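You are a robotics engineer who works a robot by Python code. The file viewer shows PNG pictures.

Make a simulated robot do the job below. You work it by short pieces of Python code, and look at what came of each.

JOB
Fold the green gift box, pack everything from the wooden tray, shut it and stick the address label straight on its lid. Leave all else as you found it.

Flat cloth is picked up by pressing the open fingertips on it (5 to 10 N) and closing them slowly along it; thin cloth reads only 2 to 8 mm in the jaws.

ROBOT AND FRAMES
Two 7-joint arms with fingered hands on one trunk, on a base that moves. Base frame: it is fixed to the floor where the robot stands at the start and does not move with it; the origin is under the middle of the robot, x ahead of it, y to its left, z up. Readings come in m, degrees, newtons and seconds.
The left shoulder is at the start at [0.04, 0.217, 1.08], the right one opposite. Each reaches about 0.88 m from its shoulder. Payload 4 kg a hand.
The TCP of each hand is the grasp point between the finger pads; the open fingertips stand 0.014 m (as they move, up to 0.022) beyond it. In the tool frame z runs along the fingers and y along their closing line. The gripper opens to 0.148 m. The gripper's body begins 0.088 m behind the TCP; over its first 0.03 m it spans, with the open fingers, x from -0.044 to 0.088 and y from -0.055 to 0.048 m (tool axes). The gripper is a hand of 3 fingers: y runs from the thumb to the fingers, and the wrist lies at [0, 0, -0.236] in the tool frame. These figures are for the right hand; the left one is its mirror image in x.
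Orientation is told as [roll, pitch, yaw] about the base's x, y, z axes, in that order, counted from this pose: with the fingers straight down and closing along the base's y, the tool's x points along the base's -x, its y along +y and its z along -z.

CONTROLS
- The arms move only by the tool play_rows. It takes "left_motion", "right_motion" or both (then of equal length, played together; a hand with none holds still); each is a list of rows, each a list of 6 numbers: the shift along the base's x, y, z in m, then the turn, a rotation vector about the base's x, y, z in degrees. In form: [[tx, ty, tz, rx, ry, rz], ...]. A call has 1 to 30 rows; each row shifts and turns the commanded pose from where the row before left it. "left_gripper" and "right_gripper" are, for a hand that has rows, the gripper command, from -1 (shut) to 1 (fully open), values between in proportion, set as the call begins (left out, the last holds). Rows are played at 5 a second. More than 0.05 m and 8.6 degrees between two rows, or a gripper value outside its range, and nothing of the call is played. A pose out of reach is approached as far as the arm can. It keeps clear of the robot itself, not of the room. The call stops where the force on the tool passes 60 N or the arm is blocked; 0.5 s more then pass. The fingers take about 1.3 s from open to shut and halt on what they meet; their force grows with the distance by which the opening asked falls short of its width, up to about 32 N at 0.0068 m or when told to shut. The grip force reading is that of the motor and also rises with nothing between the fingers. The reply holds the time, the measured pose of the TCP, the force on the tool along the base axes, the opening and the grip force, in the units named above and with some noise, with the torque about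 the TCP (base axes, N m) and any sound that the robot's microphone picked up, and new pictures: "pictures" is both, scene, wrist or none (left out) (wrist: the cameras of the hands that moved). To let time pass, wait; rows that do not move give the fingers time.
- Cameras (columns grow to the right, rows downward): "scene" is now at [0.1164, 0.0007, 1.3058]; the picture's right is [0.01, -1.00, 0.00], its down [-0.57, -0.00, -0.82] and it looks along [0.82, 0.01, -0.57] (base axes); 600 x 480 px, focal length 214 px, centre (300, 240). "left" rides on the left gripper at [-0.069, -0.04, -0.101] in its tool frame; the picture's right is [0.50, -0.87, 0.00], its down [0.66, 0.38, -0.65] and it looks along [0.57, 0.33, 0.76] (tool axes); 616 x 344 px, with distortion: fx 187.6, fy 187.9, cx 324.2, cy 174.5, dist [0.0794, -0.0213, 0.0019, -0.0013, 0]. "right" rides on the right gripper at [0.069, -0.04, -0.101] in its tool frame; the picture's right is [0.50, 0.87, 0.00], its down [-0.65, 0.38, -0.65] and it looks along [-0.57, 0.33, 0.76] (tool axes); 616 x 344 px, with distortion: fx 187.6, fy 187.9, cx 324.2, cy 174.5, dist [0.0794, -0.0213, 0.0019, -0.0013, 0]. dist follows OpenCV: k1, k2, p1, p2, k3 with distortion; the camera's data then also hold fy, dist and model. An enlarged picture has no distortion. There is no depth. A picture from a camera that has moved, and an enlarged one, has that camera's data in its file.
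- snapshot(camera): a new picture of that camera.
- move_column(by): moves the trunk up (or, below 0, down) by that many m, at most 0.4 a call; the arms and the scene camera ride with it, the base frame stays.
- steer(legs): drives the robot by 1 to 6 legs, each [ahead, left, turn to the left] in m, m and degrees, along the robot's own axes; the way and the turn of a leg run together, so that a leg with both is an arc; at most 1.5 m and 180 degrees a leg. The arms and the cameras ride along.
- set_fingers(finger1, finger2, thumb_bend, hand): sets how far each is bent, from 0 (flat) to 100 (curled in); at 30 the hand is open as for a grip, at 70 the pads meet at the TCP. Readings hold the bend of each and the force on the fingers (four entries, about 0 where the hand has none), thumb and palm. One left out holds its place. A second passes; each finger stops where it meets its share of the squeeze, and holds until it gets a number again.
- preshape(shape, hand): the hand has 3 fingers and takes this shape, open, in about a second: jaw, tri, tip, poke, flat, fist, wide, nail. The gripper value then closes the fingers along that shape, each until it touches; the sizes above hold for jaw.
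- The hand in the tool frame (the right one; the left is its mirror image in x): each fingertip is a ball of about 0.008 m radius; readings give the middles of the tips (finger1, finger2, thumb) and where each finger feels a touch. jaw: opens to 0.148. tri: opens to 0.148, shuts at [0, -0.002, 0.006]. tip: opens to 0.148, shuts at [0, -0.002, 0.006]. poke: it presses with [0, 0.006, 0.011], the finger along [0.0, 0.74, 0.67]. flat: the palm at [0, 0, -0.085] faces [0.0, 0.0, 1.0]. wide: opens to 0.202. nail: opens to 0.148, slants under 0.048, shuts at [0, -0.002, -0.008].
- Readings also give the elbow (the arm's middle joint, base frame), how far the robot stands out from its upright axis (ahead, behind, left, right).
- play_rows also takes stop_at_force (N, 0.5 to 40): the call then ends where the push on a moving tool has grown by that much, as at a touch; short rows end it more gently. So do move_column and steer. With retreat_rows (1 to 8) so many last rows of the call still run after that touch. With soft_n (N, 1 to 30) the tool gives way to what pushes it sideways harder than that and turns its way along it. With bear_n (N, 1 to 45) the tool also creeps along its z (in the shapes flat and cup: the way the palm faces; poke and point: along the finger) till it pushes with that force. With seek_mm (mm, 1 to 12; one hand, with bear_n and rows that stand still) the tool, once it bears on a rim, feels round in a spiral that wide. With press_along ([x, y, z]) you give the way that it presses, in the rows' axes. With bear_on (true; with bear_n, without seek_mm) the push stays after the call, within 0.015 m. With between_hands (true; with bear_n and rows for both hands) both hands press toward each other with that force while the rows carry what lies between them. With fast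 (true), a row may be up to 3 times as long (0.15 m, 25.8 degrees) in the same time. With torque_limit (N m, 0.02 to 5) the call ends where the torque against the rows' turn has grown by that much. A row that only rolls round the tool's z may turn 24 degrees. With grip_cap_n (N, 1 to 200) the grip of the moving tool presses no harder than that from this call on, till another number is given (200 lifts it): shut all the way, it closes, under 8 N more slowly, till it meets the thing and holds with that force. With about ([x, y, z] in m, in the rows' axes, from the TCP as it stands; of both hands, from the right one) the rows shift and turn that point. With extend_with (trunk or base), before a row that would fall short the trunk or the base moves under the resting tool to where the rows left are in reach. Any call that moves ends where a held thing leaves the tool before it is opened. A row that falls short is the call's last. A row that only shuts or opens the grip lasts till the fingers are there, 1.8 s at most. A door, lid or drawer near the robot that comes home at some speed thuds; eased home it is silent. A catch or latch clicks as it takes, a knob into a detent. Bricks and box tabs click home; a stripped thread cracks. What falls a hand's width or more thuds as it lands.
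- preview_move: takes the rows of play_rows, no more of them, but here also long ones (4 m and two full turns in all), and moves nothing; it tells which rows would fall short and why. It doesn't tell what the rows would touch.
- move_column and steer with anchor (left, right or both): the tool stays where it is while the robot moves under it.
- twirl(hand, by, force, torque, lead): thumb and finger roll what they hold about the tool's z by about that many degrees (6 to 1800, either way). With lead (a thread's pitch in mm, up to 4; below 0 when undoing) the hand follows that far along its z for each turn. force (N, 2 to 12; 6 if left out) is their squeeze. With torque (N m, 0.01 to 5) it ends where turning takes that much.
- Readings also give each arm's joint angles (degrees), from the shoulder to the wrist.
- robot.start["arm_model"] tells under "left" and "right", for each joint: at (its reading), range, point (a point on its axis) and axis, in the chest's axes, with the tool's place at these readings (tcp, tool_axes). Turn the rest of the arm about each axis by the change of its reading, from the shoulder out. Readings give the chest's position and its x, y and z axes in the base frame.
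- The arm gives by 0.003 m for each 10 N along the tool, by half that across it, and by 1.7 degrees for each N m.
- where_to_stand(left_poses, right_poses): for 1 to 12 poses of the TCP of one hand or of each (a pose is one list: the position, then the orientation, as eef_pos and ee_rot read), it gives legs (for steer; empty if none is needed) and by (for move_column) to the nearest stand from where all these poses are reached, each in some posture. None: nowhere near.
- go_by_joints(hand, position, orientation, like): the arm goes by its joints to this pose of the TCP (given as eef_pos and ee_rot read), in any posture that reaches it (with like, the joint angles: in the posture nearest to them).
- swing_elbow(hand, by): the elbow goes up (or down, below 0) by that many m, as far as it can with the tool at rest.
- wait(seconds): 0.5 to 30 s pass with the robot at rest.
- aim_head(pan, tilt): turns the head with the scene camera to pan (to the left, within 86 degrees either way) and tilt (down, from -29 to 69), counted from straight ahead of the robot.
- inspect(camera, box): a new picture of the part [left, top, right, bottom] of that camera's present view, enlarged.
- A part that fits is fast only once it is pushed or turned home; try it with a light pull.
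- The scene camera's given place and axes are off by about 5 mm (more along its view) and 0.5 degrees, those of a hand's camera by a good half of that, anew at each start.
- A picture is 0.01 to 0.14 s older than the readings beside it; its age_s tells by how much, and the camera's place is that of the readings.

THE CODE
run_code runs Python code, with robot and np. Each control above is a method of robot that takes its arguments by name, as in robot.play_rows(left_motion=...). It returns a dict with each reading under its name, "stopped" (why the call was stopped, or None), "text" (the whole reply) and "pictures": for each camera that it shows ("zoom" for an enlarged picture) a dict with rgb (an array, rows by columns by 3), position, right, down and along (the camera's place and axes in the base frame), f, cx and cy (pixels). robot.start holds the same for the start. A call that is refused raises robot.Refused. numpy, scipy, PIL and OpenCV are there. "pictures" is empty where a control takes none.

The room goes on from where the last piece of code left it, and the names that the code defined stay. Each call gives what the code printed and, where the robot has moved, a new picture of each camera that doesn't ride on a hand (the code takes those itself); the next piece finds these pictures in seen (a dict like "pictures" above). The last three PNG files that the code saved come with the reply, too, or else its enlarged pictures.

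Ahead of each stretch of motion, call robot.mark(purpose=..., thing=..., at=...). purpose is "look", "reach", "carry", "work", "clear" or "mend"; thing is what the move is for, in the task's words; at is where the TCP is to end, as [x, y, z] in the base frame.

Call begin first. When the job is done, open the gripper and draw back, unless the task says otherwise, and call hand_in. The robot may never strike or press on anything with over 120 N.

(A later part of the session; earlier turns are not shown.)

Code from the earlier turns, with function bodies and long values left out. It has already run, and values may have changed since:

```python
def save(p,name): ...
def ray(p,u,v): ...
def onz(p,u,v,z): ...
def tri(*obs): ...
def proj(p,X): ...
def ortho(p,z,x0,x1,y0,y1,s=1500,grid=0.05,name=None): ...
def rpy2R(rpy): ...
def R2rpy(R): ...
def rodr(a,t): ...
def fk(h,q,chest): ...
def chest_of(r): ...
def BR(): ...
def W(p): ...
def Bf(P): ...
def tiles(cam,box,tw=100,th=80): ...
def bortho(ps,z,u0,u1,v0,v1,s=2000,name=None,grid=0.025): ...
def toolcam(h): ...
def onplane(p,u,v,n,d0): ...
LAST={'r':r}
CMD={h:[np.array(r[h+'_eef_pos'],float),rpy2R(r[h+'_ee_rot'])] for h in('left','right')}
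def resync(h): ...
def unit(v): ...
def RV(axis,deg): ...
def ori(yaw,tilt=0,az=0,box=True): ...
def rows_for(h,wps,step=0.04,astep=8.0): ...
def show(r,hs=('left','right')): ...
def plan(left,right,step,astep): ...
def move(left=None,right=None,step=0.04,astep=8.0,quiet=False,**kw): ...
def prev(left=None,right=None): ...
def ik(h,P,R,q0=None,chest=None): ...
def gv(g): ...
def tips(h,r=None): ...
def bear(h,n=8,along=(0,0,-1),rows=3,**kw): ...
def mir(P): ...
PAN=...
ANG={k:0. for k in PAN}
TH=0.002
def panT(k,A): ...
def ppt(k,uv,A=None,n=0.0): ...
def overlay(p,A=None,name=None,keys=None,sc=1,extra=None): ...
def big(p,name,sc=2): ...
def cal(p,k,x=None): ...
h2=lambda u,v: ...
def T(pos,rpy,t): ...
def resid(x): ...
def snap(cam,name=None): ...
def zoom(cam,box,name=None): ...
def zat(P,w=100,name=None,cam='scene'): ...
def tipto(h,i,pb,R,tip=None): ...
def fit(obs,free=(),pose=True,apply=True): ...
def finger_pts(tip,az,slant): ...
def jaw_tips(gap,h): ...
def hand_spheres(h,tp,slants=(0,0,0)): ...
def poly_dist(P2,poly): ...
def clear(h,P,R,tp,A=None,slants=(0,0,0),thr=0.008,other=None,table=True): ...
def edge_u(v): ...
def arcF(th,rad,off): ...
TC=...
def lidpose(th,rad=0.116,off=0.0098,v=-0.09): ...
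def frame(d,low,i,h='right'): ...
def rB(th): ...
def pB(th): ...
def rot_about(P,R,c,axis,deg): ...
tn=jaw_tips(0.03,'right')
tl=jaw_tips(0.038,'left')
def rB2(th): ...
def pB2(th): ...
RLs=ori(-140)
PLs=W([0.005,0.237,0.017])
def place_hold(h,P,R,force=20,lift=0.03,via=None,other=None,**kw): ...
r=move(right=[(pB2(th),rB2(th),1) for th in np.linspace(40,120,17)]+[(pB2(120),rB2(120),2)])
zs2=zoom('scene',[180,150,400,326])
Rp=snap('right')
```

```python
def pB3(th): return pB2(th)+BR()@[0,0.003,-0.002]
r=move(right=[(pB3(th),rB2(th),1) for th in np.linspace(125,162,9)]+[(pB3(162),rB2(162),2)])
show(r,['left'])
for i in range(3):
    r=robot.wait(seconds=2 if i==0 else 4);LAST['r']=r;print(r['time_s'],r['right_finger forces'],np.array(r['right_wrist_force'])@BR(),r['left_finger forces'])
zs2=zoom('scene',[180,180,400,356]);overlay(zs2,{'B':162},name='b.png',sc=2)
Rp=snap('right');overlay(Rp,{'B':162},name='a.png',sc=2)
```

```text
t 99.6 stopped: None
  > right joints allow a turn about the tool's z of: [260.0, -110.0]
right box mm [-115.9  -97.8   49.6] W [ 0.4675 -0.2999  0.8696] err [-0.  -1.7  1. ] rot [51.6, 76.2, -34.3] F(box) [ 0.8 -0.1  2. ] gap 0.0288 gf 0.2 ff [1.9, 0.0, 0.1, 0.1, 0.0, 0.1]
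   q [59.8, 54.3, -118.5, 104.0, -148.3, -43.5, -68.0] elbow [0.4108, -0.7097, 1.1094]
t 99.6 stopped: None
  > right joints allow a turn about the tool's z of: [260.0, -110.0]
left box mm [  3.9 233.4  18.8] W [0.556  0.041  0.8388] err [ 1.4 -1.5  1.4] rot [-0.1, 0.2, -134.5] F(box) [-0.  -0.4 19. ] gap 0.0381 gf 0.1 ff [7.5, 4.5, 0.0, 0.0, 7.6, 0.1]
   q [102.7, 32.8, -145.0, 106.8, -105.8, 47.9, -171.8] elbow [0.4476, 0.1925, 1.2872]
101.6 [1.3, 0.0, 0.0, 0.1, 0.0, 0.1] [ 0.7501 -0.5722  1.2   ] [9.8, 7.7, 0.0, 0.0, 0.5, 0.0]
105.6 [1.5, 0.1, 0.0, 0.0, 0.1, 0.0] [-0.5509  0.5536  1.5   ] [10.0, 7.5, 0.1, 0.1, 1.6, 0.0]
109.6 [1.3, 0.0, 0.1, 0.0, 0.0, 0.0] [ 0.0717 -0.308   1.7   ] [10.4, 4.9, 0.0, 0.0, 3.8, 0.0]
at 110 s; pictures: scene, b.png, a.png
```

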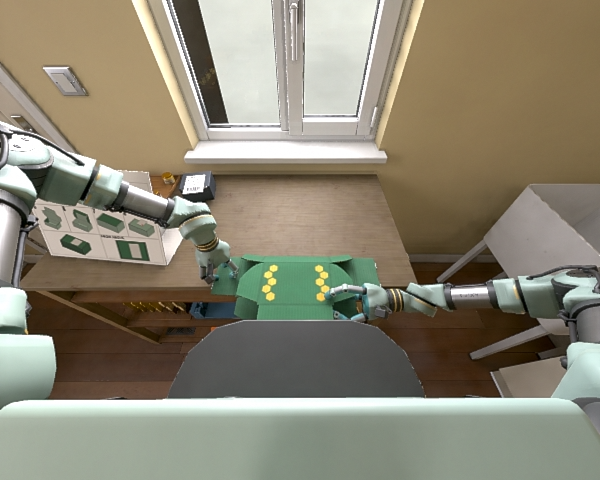

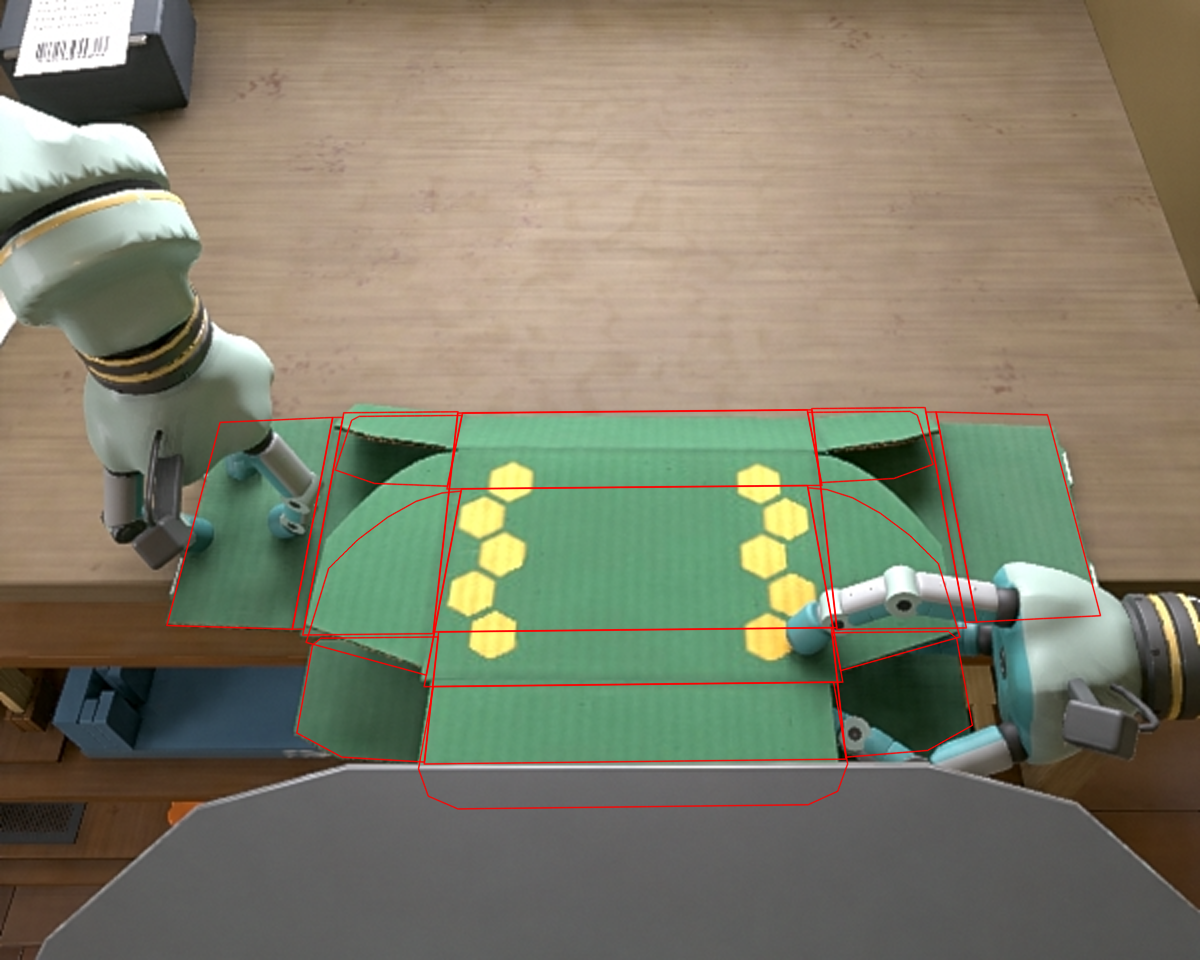

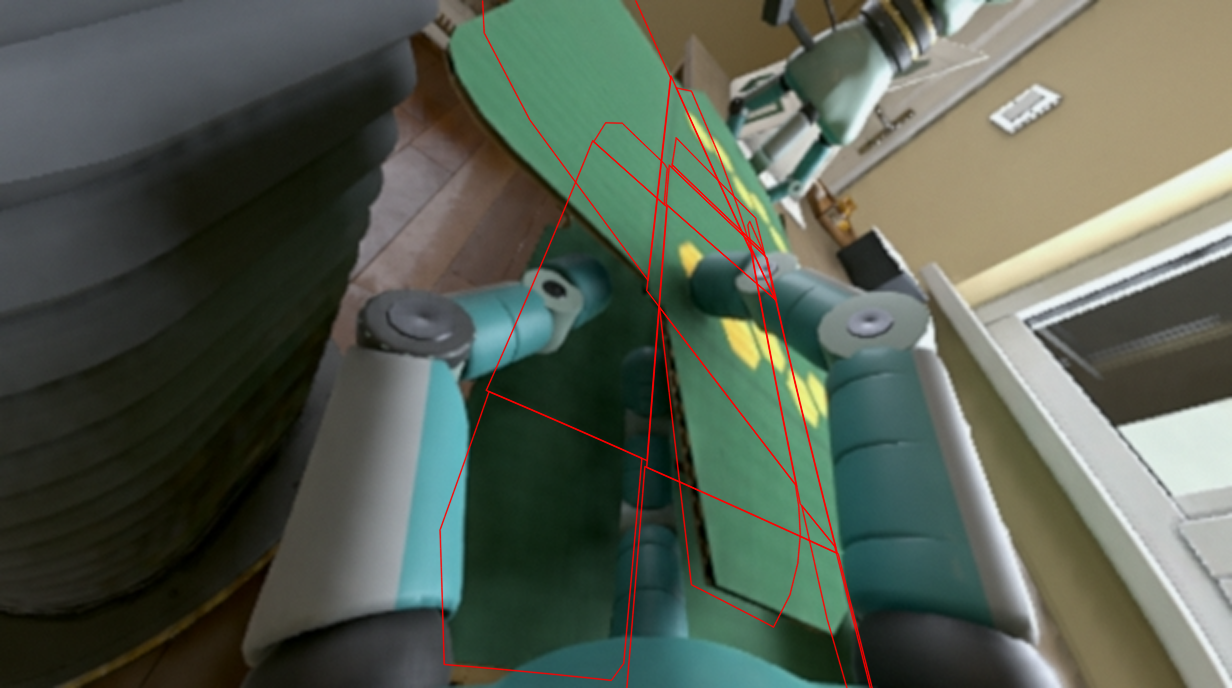

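```python
fit([(zs2,'base',(74,110.5),(458,412),2),(zs2,'base',(74,-110.5),(812,410),2),(zs2,'lid',(146.5,102),(452,451),2),(zs2,'lid',(146.5,-102),(820,452),2),(zs2,'Ri',(68.5,-264),(1050,427),2),(zs2,'Li',(-68.5,264),(168,622),2),(zs2,'lid',(290,102),(423,681),2),(Rp,'lid',(290,-102),(645,292),2),(Rp,'flR',(261.5,-166),(715,585),2)],free=('B','lid'),apply=False) if ANG.update(B=150.,lid=15.) is None else 0
tw=jaw_tips(0.09,'right')
def pB4(th,tp): return tipto('right',0,lidpose(th,np.interp(th,[36,60,110],[0.14,0.16,0.195]),0.0105,v=-0.087),rB2(th),tp[0])
robot.mark(purpose='clear',thing='back wall of the green gift box',at=pB4(60,tw).round(3).tolist())
r=move(right=[(pB3(th),rB2(th),1) for th in np.linspace(155,141,3)],quiet=True)
r=move(right=[(pB4(th,tn+(tw-tn)*f),rB2(th),1) for th,f in zip(np.linspace(134,72,10),np.linspace(0.15,1,10))]+[(pB4(72,tw),rB2(72),2)],right_gripper=gv(0.09))
zs2=zoom('scene',[180,140,400,316]);overlay(zs2,{'B':70,'lid':5},name='b.png',sc=2)
Rp=snap('right');overlay(Rp,{'B':70,'lid':5},name='a.png',sc=2)
```

```text
pose [ 0.571  -0.1923] 4.49 {'B': 141.2, 'lid': 31.4} res mm [4.  3.6 3.7 5.3 2.6 1.3 1.7 1.4 1.5]
t 113.5 stopped: None
  > right joints allow a turn about the tool's z of: [120.0, -240.0]
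right box mm [ 85.4 -93.5 175.8] W [ 0.6675 -0.2769  0.9958] err [ 0.  -1.3  1.7] rot [-92.6, 11.1, -177.7] F(box) [ 0.3 -0.6  0.4] gap 0.0904 gf 0.1 ff [0.1, 0.0, 0.1, 0.0, 0.0, 0.0]
   q [80.9, 37.6, -126.9, 73.9, -123.1, -76.3, 49.6] elbow [0.5031, -0.6237, 1.1716]
at 113 s; pictures: scene, b.png, a.png
```

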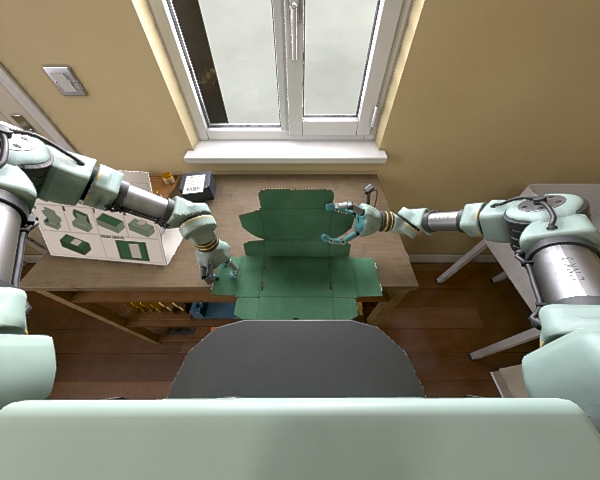

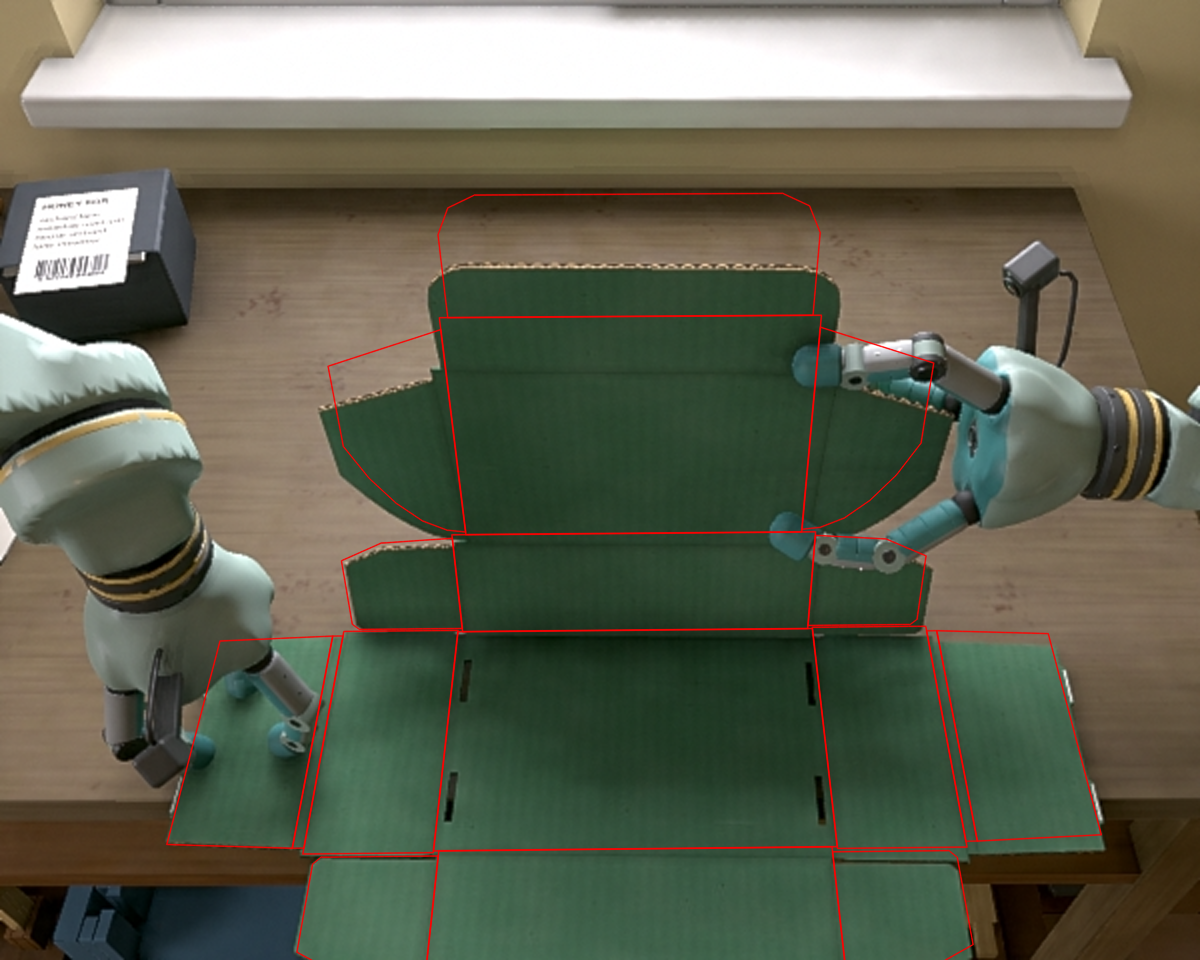

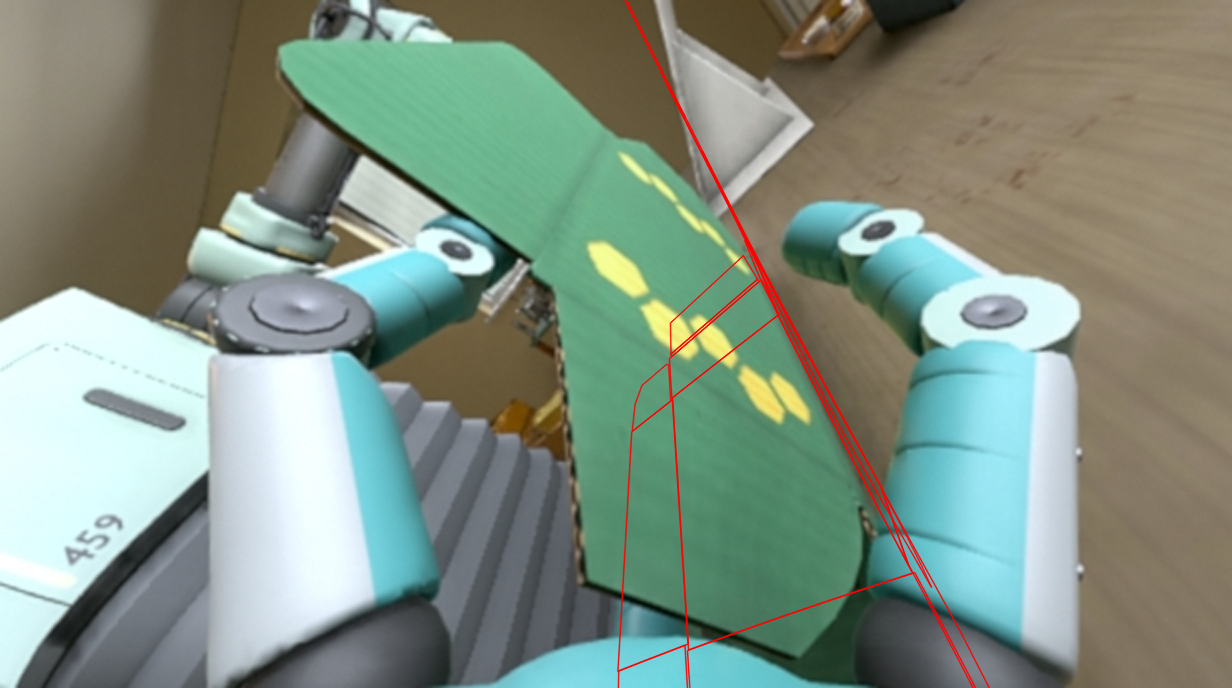

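```python
ANG.update(B=75.,lid=12.)
fit([(zs2,'base',(39,106.7),(466,681),2),(zs2,'base',(-39,106.7),(451,797),2),(zs2,'base',(39,-106.7),(810,684),2),(zs2,'base',(-39,-106.7),(820,801),2),(zs2,'Ri',(-68.5,-264),(1104,848),2),(zs2,'Li',(-68.5,264),(166,841),2),
(zs2,'lid',(146.5,102),(464,544),2),(zs2,'eBL',(128.5,180),(344,566),2),(zs2,'eBR',(128.5,-180),(932,572),2),(zs2,'lid',(290,102),(432,372),2),(zs2,'flL',(261.5,166),(319,411),2),(zs2,'tuck',(356.5,77),(462,269),2),(Rp,'flR',(261.5,-166),(585,583),2),(Rp,'lid',(290,-102),(532,265),2)],free=('B','lid','tuck','flR','flL'))
overlay(zs2,name='b.png',sc=2);overlay(Rp,name='a.png',sc=2)
```

```text
pose [ 0.5696 -0.1929] 4.25 {'B': 75.6, 'lid': 14.8, 'tuck': 3.6, 'flR': 1.2, 'flL': 1.6} res mm [0.4 0.2 0.4 0.9 1.  1.  2.3 0.7 1.2 1.5 0.8 1.  3.2 1.6]
at 113 s; pictures: b.png, a.png
```

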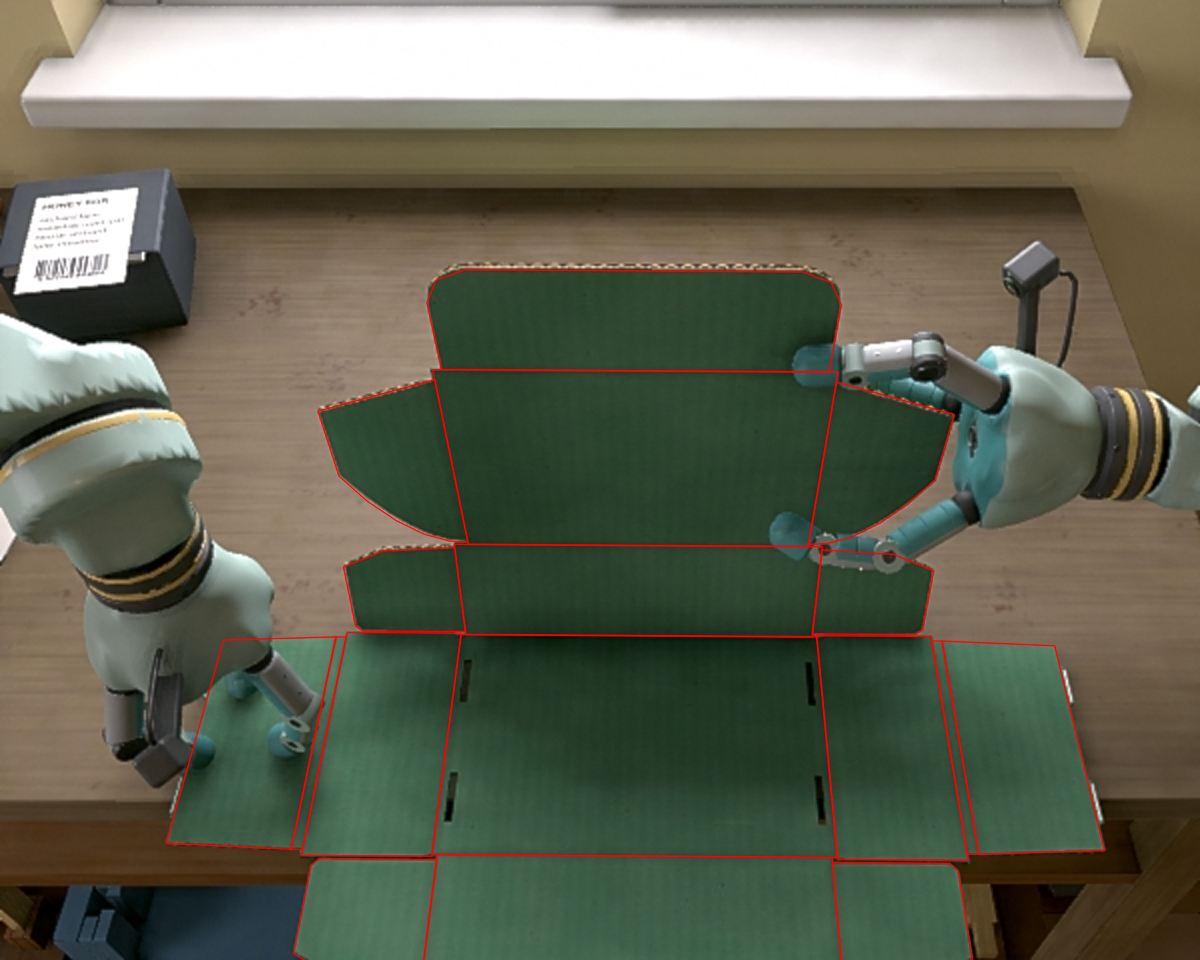

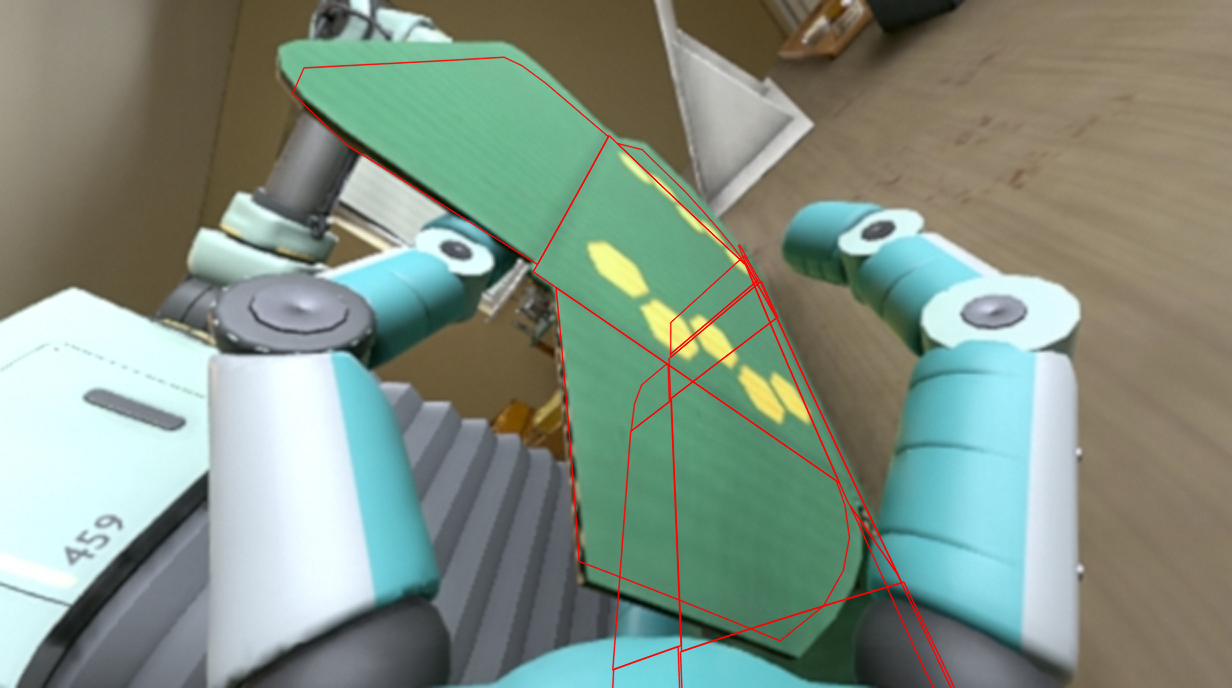

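```python
def wallpt(k,uv,n,A=None): return ppt(k,uv,A,n)[0]
tb=jaw_tips(0.08,'right')
def pose_bb(line,f1,pitch=-0.12,az=0.08):
    a=np.radians(line);low=-np.array([np.cos(a+np.radians(30)),0,np.sin(a+np.radians(30))])
    R=frame(np.array([az,1,pitch]),low,0);return tipto('right',0,f1,R,tb[0]),R
f1a=wallpt('B',(136,-93),-13.5);f1b=wallpt('B',(136,-93),-11,{'B':79});print(f1a,f1b)
cur=Bf(tips('right'));print(cur*1000)
seq=[(pose_bb(122,[0.122,-0.092,0.11]),{}),(pose_bb(109,f1a),{})]+[(pose_bb(l,f1b),{'B':79,'lid':ld}) for l,ld in((100,10),(85,-8),(70,-25),(60,-37))]
for (P,R),A in seq: print((Bf(P+tb@R.T)*1000).round(0).tolist(),clear('right',P,R,tb,A,thr=0.006))
prev(right=[s[0] for s in seq])
```

```text
[ 0.1025 -0.093   0.0587] [ 0.0966 -0.093   0.0608]
[[142.6879 -85.7043 158.0912]
 [ 51.8997 -82.3108 140.179 ]
 [ 81.2522 -87.1315 227.1949]]
[[122.0, -92.0, 110.0], [39.0, -86.0, 106.0], [78.0, -80.0, 180.0]] {'th2-lid': 5, 'th3-lid': 5, 'thtip-lid': 4, 'th2-flR': 5}
[[102.0, -93.0, 59.0], [21.0, -85.0, 74.0], [76.0, -82.0, 137.0]] {'f12-B': 1, 'f13-B': 1, 'f1tip-B': 3, 'f11-eBR': 2, 'f12-eBR': 0, 'f13-eBR': 2, 'th1-flR': 5}
[[97.0, -93.0, 61.0], [19.0, -83.0, 89.0], [83.0, -82.0, 142.0]] {'f12-B': -1, 'f13-B': -1, 'f1tip-B': 0, 'f13-lid': 4, 'f1tip-lid': 5, 'th2-lid': -1, 'th3-lid': -2, 'thtip-lid': -2, 'f11-eBR': -1, 'f12-eBR': -3, 'f13-eBR': -1, 'f12-flR': 5, 'f13-flR': 6, 'th1-flR': -6, 'th2-flR': -4, 'th3-flR': 1}
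[[97.0, -93.0, 61.0], [29.0, -82.0, 108.0], [104.0, -84.0, 143.0]] {'f12-B': -1, 'f13-B': -1, 'f1tip-B': 0, 'f13-lid': 4, 'f1tip-lid': 5, 'th2-lid': 1, 'th3-lid': -1, 'thtip-lid': -2, 'f11-eBR': -3, 'f12-eBR': -3, 'f13-eBR': -1, 'f12-flR': 4, 'f13-flR': 5, 'th1-flR': -3, 'th2-flR': -1, 'th3-flR': 1}
[[97.0, -93.0, 61.0], [44.0, -81.0, 124.0], [126.0, -86.0, 138.0]] {'f12-B': -1, 'f13-B': -1, 'f1tip-B': 0, 'f13-lid': 3, 'f1tip-lid': 5, 'th2-lid': 3, 'th3-lid': 0, 'thtip-lid': -1, 'f11-eBR': -5, 'f12-eBR': -3, 'f13-eBR': -1, 'f12-flR': 3, 'f13-flR': 4, 'th1-flR': -1, 'th2-flR': 1, 'th3-flR': 1}
[[97.0, -93.0, 61.0], [56.0, -81.0, 132.0], [139.0, -88.0, 132.0]] {'f12-B': -1, 'f13-B': -1, 'f1tip-B': 0, 'f13-lid': 3, 'f1tip-lid': 4, 'th2-lid': 5, 'th3-lid': 2, 'thtip-lid': 1, 'f11-eBR': -7, 'f12-eBR': -3, 'f13-eBR': -1, 'f12-flR': 2, 'f13-flR': 3, 'th1-flR': 2, 'th2-flR': 3, 'th3-flR': 3}
every row is in reach
right fingertips at the last pose, as now bent (base frame): [[0.671, -0.281, 0.877], [0.626, -0.27, 0.957], [0.718, -0.271, 0.955]]
at 113 s; pictures: scene
```

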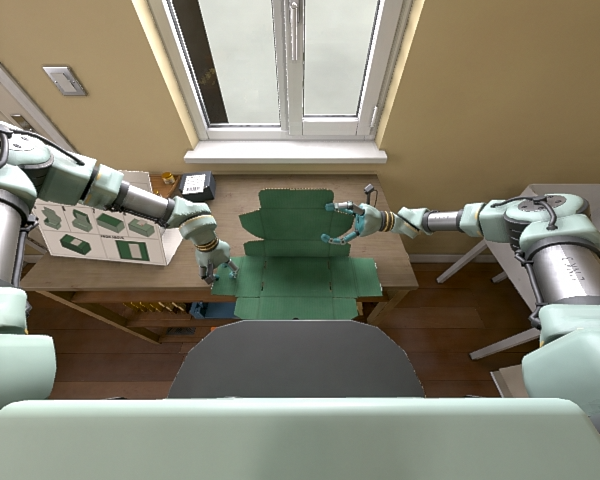

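```python
def skip(d,ends=('base','table')): return {k:v for k,v in d.items() if not k.endswith(ends)}
tl=jaw_tips(0.012,'left')
for yaw,tilt,az,u in[(-150,0,0,0.03),(-145,20,-80,0.035),(-140,25,-70,0.036),(-135,30,-70,0.038),(-30,25,-70,0.036)]:
    R=ori(yaw,tilt,az);P=W([u,0.04,0.019]);q,e,pts=ik('left',P,R)
    print(yaw,tilt,az,u,q.round(0),round(e,4),skip(clear('left',P,R,tl,thr=0.012)),[(f,skip(clear('left',P,R,tl,{'F':f,'lid':-10},thr=0.004))) for f in(130,145,160,175)])
```

```text
-150 0 0 0.03 [ 101.    3. -142.   93.  -90.   45. -172.] 0.0013 {'f21-B': 10, 'body-lid': 6, 'body-tuck': 12} [(130, {}), (145, {}), (160, {}), (175, {})]
-145 20 -80 0.035 [  92.   21. -130.   99. -102.   36. -168.] 0.0 {'f21-B': 7, 'f22-B': 12, 'f21-lid': 12, 'body-lid': 8} [(130, {}), (145, {}), (160, {}), (175, {})]
-140 25 -70 0.036 [  89.   26. -126.  103. -118.   35. -153.] 0.0 {'f21-B': 11} [(130, {}), (145, {}), (160, {}), (175, {})]
-135 30 -70 0.038 [  85.   30. -122.  104. -121.   33. -148.] 0.0 {'f21-B': 10} [(130, {}), (145, {}), (160, {}), (175, {})]
-30 25 -70 0.036 [  75.   32. -105.  103. -125.   54.  -57.] 0.0 {'f11-B': 11, 'cam-lid': 11} [(130, {}), (145, {}), (160, {}), (175, {})]
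at 113 s; pictures: none, as the robot has not moved
```

```python
RLh=ori(-140,25,-70);PLh=W([0.034,0.04,0.0175])
robot.mark(purpose='reach',thing='base of the green gift box, to hold it down',at=PLh.round(3).tolist())
resync('right')
r=place_hold('left',PLh,RLh,22,via=[(W([0.015,0.13,0.055]),ori(-140,14,-70),4)],other=dict(right=[(*seq[0][0],6),(*seq[1][0],5)]),left_gripper=-1,right_gripper=gv(0.08))
show(r,['right']);print(Bf(tips('right'))*1000)
robot.mark(purpose='work',thing='bend the lid of the green gift box back',at=seq[-1][0][0].round(3).tolist())
r=move(right=[(*s[0],n) for s,n in zip(seq[2:],(2,3,3,2))]+[(*seq[-1][0],4)])
show(r,['left'])
zs2=zoom('scene',[180,140,400,316]);overlay(zs2,{'B':79,'lid':-37},name='b.png',sc=2)
Rp=snap('right');overlay(Rp,{'B':79,'lid':-37},name='a.png',sc=2)
```

```text
t 119.0 stopped: None
  > left joints allow a turn about the tool's z of: [50.0, -360.0]
left box mm [34.  41.4 16.8] W [ 0.6004 -0.1491  0.8368] err [0. 0. 0.] rot [24.4, -8.0, -137.6] F(box) [-4.7  3.4 19.7] gap 0.0 gf 32.1 ff [0.1, 0.0, 0.0, 0.0, 0.1, 0.0]
   q [87.4, 27.5, -123.9, 104.4, -121.7, 37.1, -151.8] elbow [0.4712, 0.1594, 1.2063]
[[34.1926 32.0714 14.3627]
 [41.972  38.814  12.801 ]
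 [33.0156 42.1568 11.8689]]
t 119.0 stopped: None
  > left joints allow a turn about the tool's z of: [50.0, -360.0]
right box mm [ 64.4 -91.5  91.8] W [ 0.6406 -0.2794  0.9118] err [-1.6  0.7  1.4] rot [-82.9, -10.4, 178.2] F(box) [1.1 0.1 1.3] gap 0.0796 gf 0.1 ff [0.4, 0.0, 0.1, 0.0, 0.1, 0.1]
   q [76.0, 38.6, -128.5, 77.2, -128.9, -63.2, 60.3] elbow [0.4918, -0.6296, 1.1517]
[[100.3888 -92.926   61.031 ]
 [ 20.6878 -84.0938  75.597 ]
 [ 73.9601 -80.8266 137.4563]]
t 122.4 stopped: None
  > right joints allow a turn about the tool's z of: [60.0, -300.0]
right box mm [ 95.6 -93.  108.5] W [ 0.6718 -0.2786  0.9285] err [-1.   0.2 -0.6] rot [-75.9, -58.6, 167.6] F(box) [ 3.5 -1.2 -6.4] gap 0.0796 gf 0.0 ff [9.2, 0.1, 0.1, 0.0, 3.3, 0.1]
   q [78.4, 36.3, -128.7, 71.7, -128.7, -66.7, 115.8] elbow [0.5003, -0.6193, 1.1582]
t 122.4 stopped: None
  > right joints allow a turn about the tool's z of: [60.0, -300.0]
left box mm [34.3 40.4 17.8] W [ 0.6008 -0.1501  0.8378] err [ 0.4 -1.   1. ] rot [24.3, -8.3, -137.8] F(box) [-6.   4.1 23. ] gap 0.0 gf 31.9 ff [0.1, 0.0, 0.1, 0.1, 0.0, 0.1]
   q [87.7, 27.6, -123.9, 104.8, -121.6, 37.2, -151.8] elbow [0.4705, 0.1602, 1.2103]
at 123 s; pictures: scene, b.png, a.png
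```

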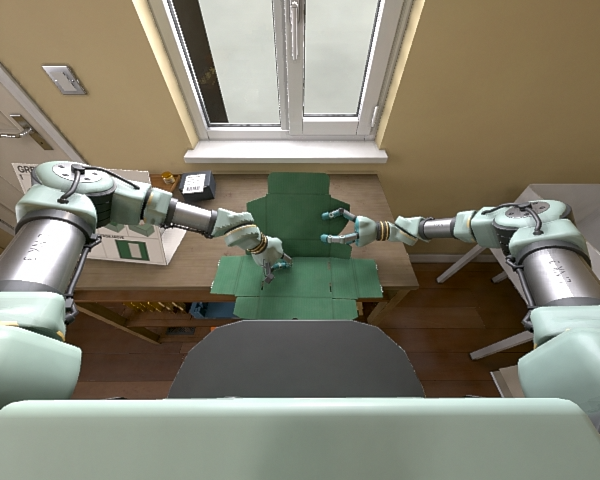

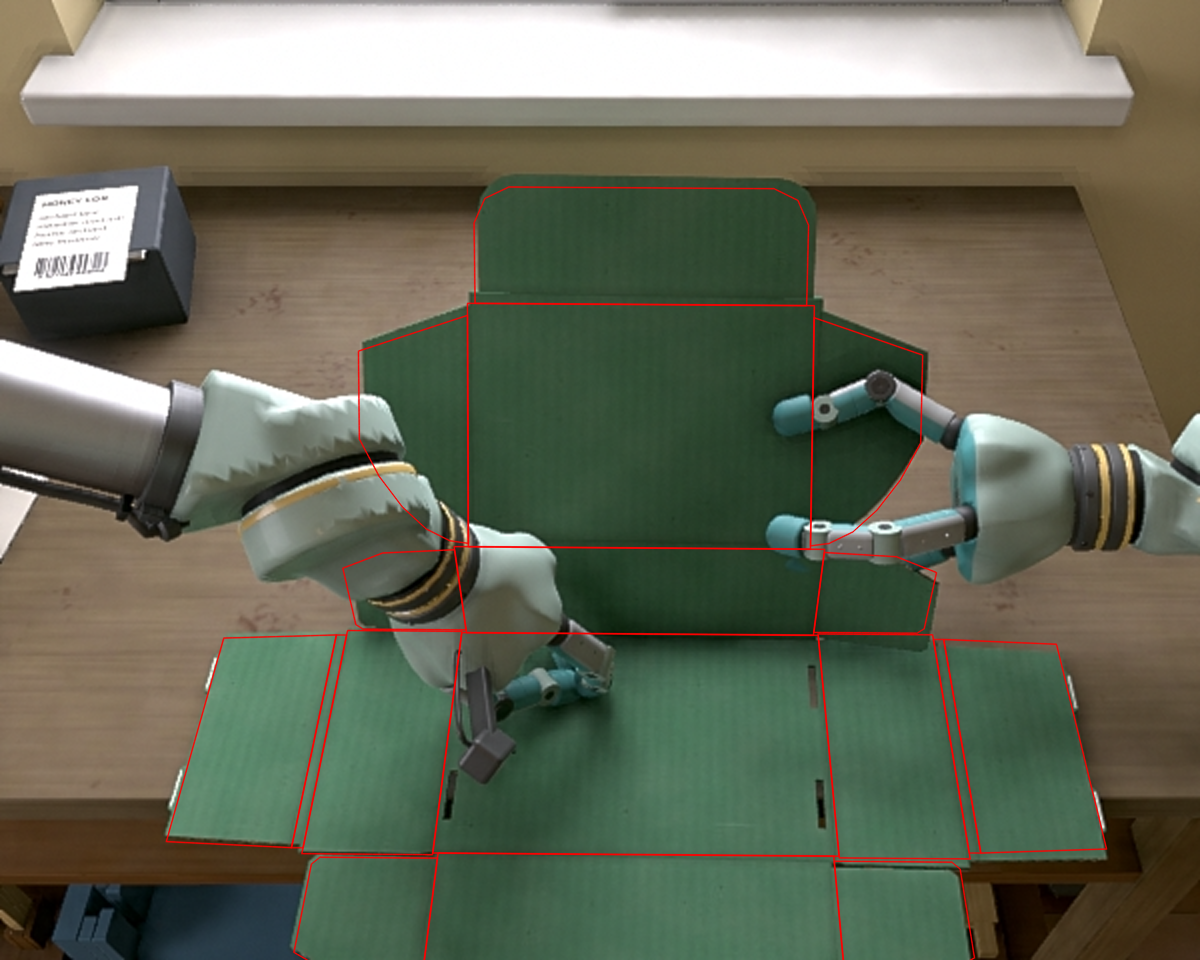

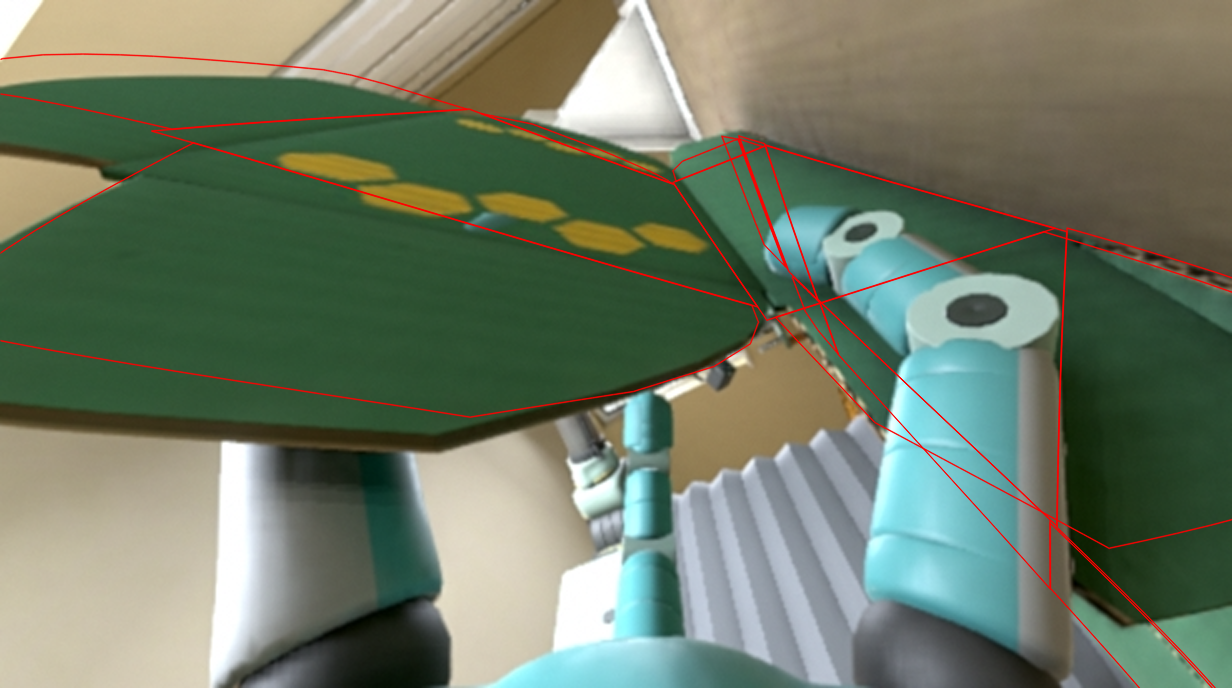

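```python
Pa,Ra=pose_bb(100,f1a+[0.004,0,0.001])
Pb=Pa+BR()@[-0.005,-0.115,0.02]
robot.mark(purpose='clear',thing='lid of the green gift box',at=Pb.round(3).tolist())
r=move(right=[(*pose_bb(80,f1b+[0.002,0,0]),3),(Pa,Ra,3),(Pb,Ra,5)])
zs2=zoom('scene',[180,140,400,316]);overlay(zs2,{'B':76,'lid':-5},name='b.png',sc=2)
Rp=snap('right');overlay(Rp,{'B':76,'lid':-5},name='a.png',sc=2)
```

```text
t 126.2 stopped: None
  > right joints allow a turn about the tool's z of: [90.0, -270.0]
right box mm [  71.  -206.2  114.8] W [ 0.6557 -0.3933  0.9348] err [ 0.6  1.  -2. ] rot [-82.6, -19.6, 177.0] F(box) [ 0.3 -0.1  0.2] gap 0.0796 gf 0.0 ff [0.0, 0.1, 0.0, 0.0, 0.1, 0.0]
   q [75.8, 48.6, -123.7, 68.7, -136.2, -79.6, 86.6] elbow [0.4593, -0.684, 1.1579]
at 126 s; pictures: scene, b.png, a.png
```

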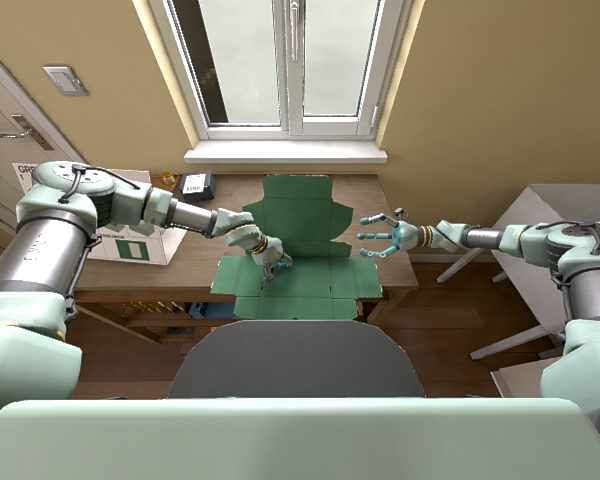

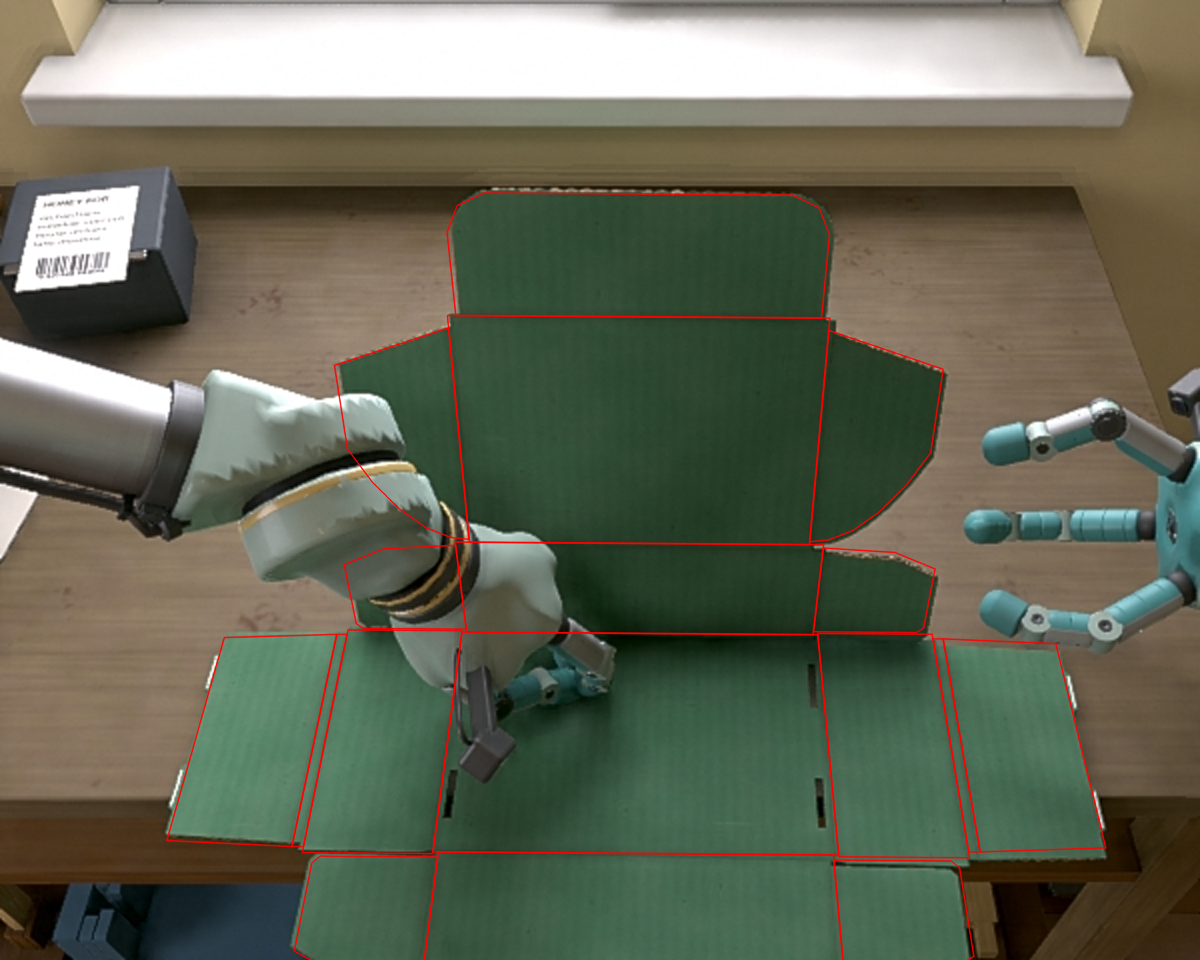

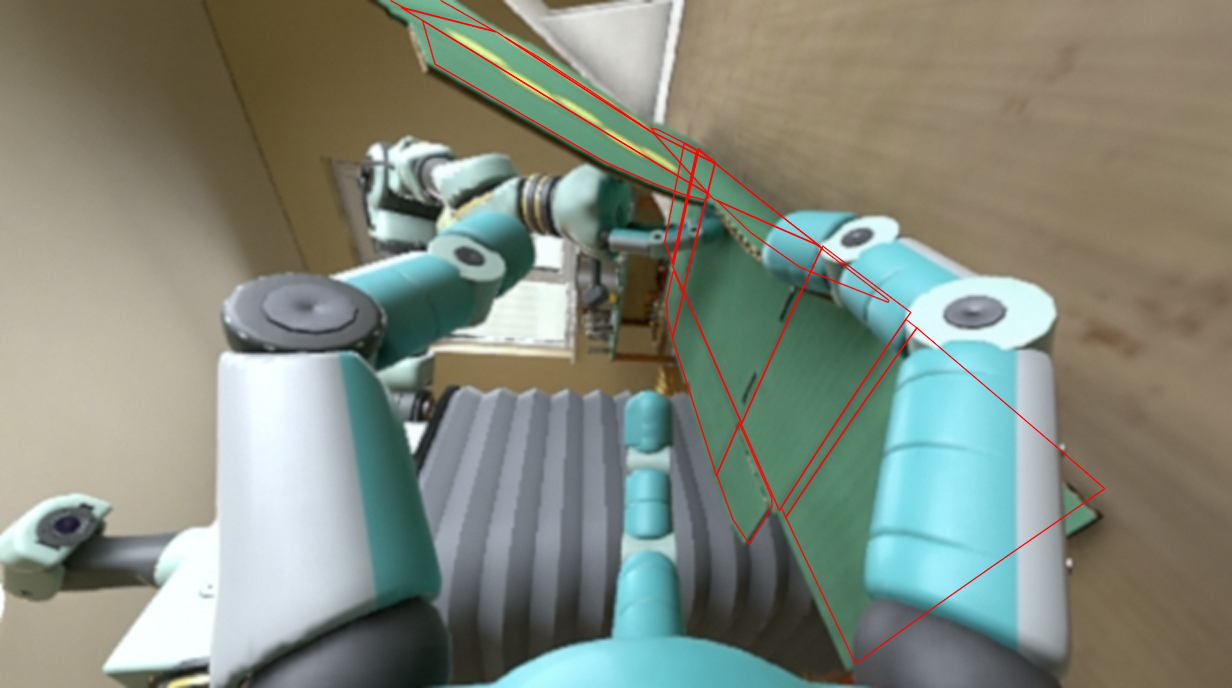

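```python
ANG.update(B=76.,lid=-5.,flR=1.,eBR=3.)
fit([(zs2,'base',(-39,106.7),(449,794),2),(zs2,'base',(39,-106.7),(812,686),2),(zs2,'base',(-39,-106.7),(821,803),2),(zs2,'Ri',(-68.5,-264),(1105,856),2),(zs2,'Li',(-68.5,264),(166,834),2),(zs2,'lid',(290,102),(451,315),2),(zs2,'lid',(290,-102),(835,320),2),(zs2,'lid',(146.5,-102),(813,546),2),(Rp,'flR',(261.5,-166),(428,68),2),(Rp,'eFR',(-130,-180),(750,543),2)],free=('B','lid'))
def mindist(h,P,R,tp,k,A,slants=(0,0,0)):
    S=hand_spheres(h,tp,slants);C=Bf(np.array([s[1] for s in S])@R.T+P);rad=np.array([s[2] for s in S])
    Rk,t=panT(k,{**ANG,**A});Q=(C-t)@Rk
    return (np.hypot(poly_dist(Q[:,:2],PAN[k][3]),np.maximum(np.abs(Q[:,2]-TH/2)-TH/2,0))-rad).min()
def touch(h,R,tp,k,uv,A,ref=None,gap=0.,side=-1):
    """pose with tool point ref over panel point uv, just touching the panel from its outer (side=-1) or inner face"""
    ref=np.array([0,0,0.006]) if ref is None else np.array(ref)
    s=60.
    for _ in range(60):
        P=W(wallpt(k,uv,side*s,A))-R@ref;d=mindist(h,P,R,tp,k,A)-gap
        if abs(d)<2e-4: break
        s-=d*1000*0.9
    return P
def dirv(az,pitch):
    a,p=np.radians(az),np.radians(pitch);return np.array([np.cos(a)*np.cos(p),np.sin(a)*np.cos(p),np.sin(p)])
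def camup(h,d,up=(0,0,1)):
    """tool z along d, camera toward up"""
    return frame(d,-np.array(up,float),1,h)
tcR=TC['right']*[1.6,1.6,1]
def poseF(th,gap=0.):
    az=np.interp(th,[0,30,90,130,172],[74,70,58,62,80]);pt=np.interp(th,[0,30,60,90,130,172],[8,2,-8,-18,-38,-55])
    R=camup('right',dirv(az,pt));return touch('right',R,tcR,'F',(-74-np.interp(th,[0,40],[58,56]),-88),{'F':th},gap=gap),R
PLn=(CMD['left'][0],CMD['left'][1],'left',TC['left'])
for th in(0,15,30,60,90,110,130,150,165,172):
    P,R=poseF(th);print(th,(Bf(P)*1000).round(0),clear('right',P,R,tcR,{'F':th},thr=0.003,other=PLn),clear('left',*PLn[:2],TC['left'],{'F':th},thr=0.004).keys())
P0,R0F=poseF(0,0.006);Pv=P0+BR()@[-0.03,-0.13,0.0];Pv2=Pv+BR()@[0.01,0,0.07]
print(clear('right',Pv,R0F,tcR,thr=0.03),clear('right',Pv2,R0F,tcR,thr=0.03))
prev(right=[(Pv2,R0F),(Pv,R0F),(P0,R0F)]+[poseF(th) for th in(15,30,60,90,110,130,150,172)])
```

```text
pose [ 0.5686 -0.1931] 3.38 {'B': 74.6, 'lid': -3.3} res mm [1.3 0.7 1.  0.4 0.6 0.9 0.6 0.9 1.9 2.8]
0 [-134.  -94.  -14.] {'f12-F': 2, 'f13-F': 1, 'f1tip-F': 0, 'th2-F': 2, 'th3-F': 1, 'thtip-F': 0, 'f11-eFR': -7, 'f12-eFR': -4, 'th2-eFR': 2} dict_keys(['f1tip-base', 'f2tip-base', 'thtip-base', 'f1tip-table', 'f2tip-table', 'thtip-table'])
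15 [-136.  -94.    0.] {'f12-F': 3, 'f13-F': 1, 'f1tip-F': 0, 'f11-eFR': -10, 'f12-eFR': -6} dict_keys(['f1tip-base', 'f2tip-base', 'thtip-base', 'f1tip-table', 'f2tip-table', 'thtip-table'])
30 [-134.  -94.   14.] {'f13-F': 2, 'f1tip-F': 0, 'f11-eFR': -11, 'f12-eFR': -7} dict_keys(['f1tip-base', 'f2tip-base', 'thtip-base', 'f1tip-table', 'f2tip-table', 'thtip-table'])
60 [-121.  -93.   42.] {'f13-F': 2, 'f1tip-F': 0, 'f11-eFR': -7, 'f12-eFR': -5} dict_keys(['f1tip-base', 'f2tip-base', 'thtip-base', 'f1tip-table', 'f2tip-table', 'thtip-table'])
90 [-95. -93.  60.] {'f1tip-F': 0} dict_keys(['f1tip-base', 'f2tip-base', 'thtip-base', 'f1tip-table', 'f2tip-table', 'thtip-table'])
110 [-73. -93.  63.] {'f1tip-F': 0} dict_keys(['f1tip-base', 'f2tip-base', 'thtip-base', 'f1tip-table', 'f2tip-table', 'thtip-table'])
130 [-52. -92.  58.] {'f1tip-F': 0, 'f2tip-F': 1} dict_keys(['f1tip-base', 'f2tip-base', 'thtip-base', 'f1tip-table', 'f2tip-table', 'thtip-table'])
150 [-35. -92.  48.] {'f1tip-F': 3, 'f2tip-F': 0} dict_keys(['f1tip-base', 'f2tip-base', 'thtip-base', 'f1tip-table', 'f2tip-table', 'thtip-table'])
165 [-25. -92.  37.] {'f2tip-F': 0} dict_keys(['f1tip-base', 'f2tip-base', 'thtip-base', 'f1tip-table', 'f2tip-table', 'thtip-table'])
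172 [-21. -91.  31.] {'f2tip-F': 0} dict_keys(['f1tip-base', 'f2tip-base', 'thtip-base', 'f1tip-table', 'f2tip-table', 'thtip-table'])
{} {}
every row is in reach
right fingertips at the last pose, as now bent (base frame): [[0.597, -0.267, 0.859], [0.549, -0.321, 0.818], [0.514, -0.258, 0.859]]
at 126 s; pictures: scene
```

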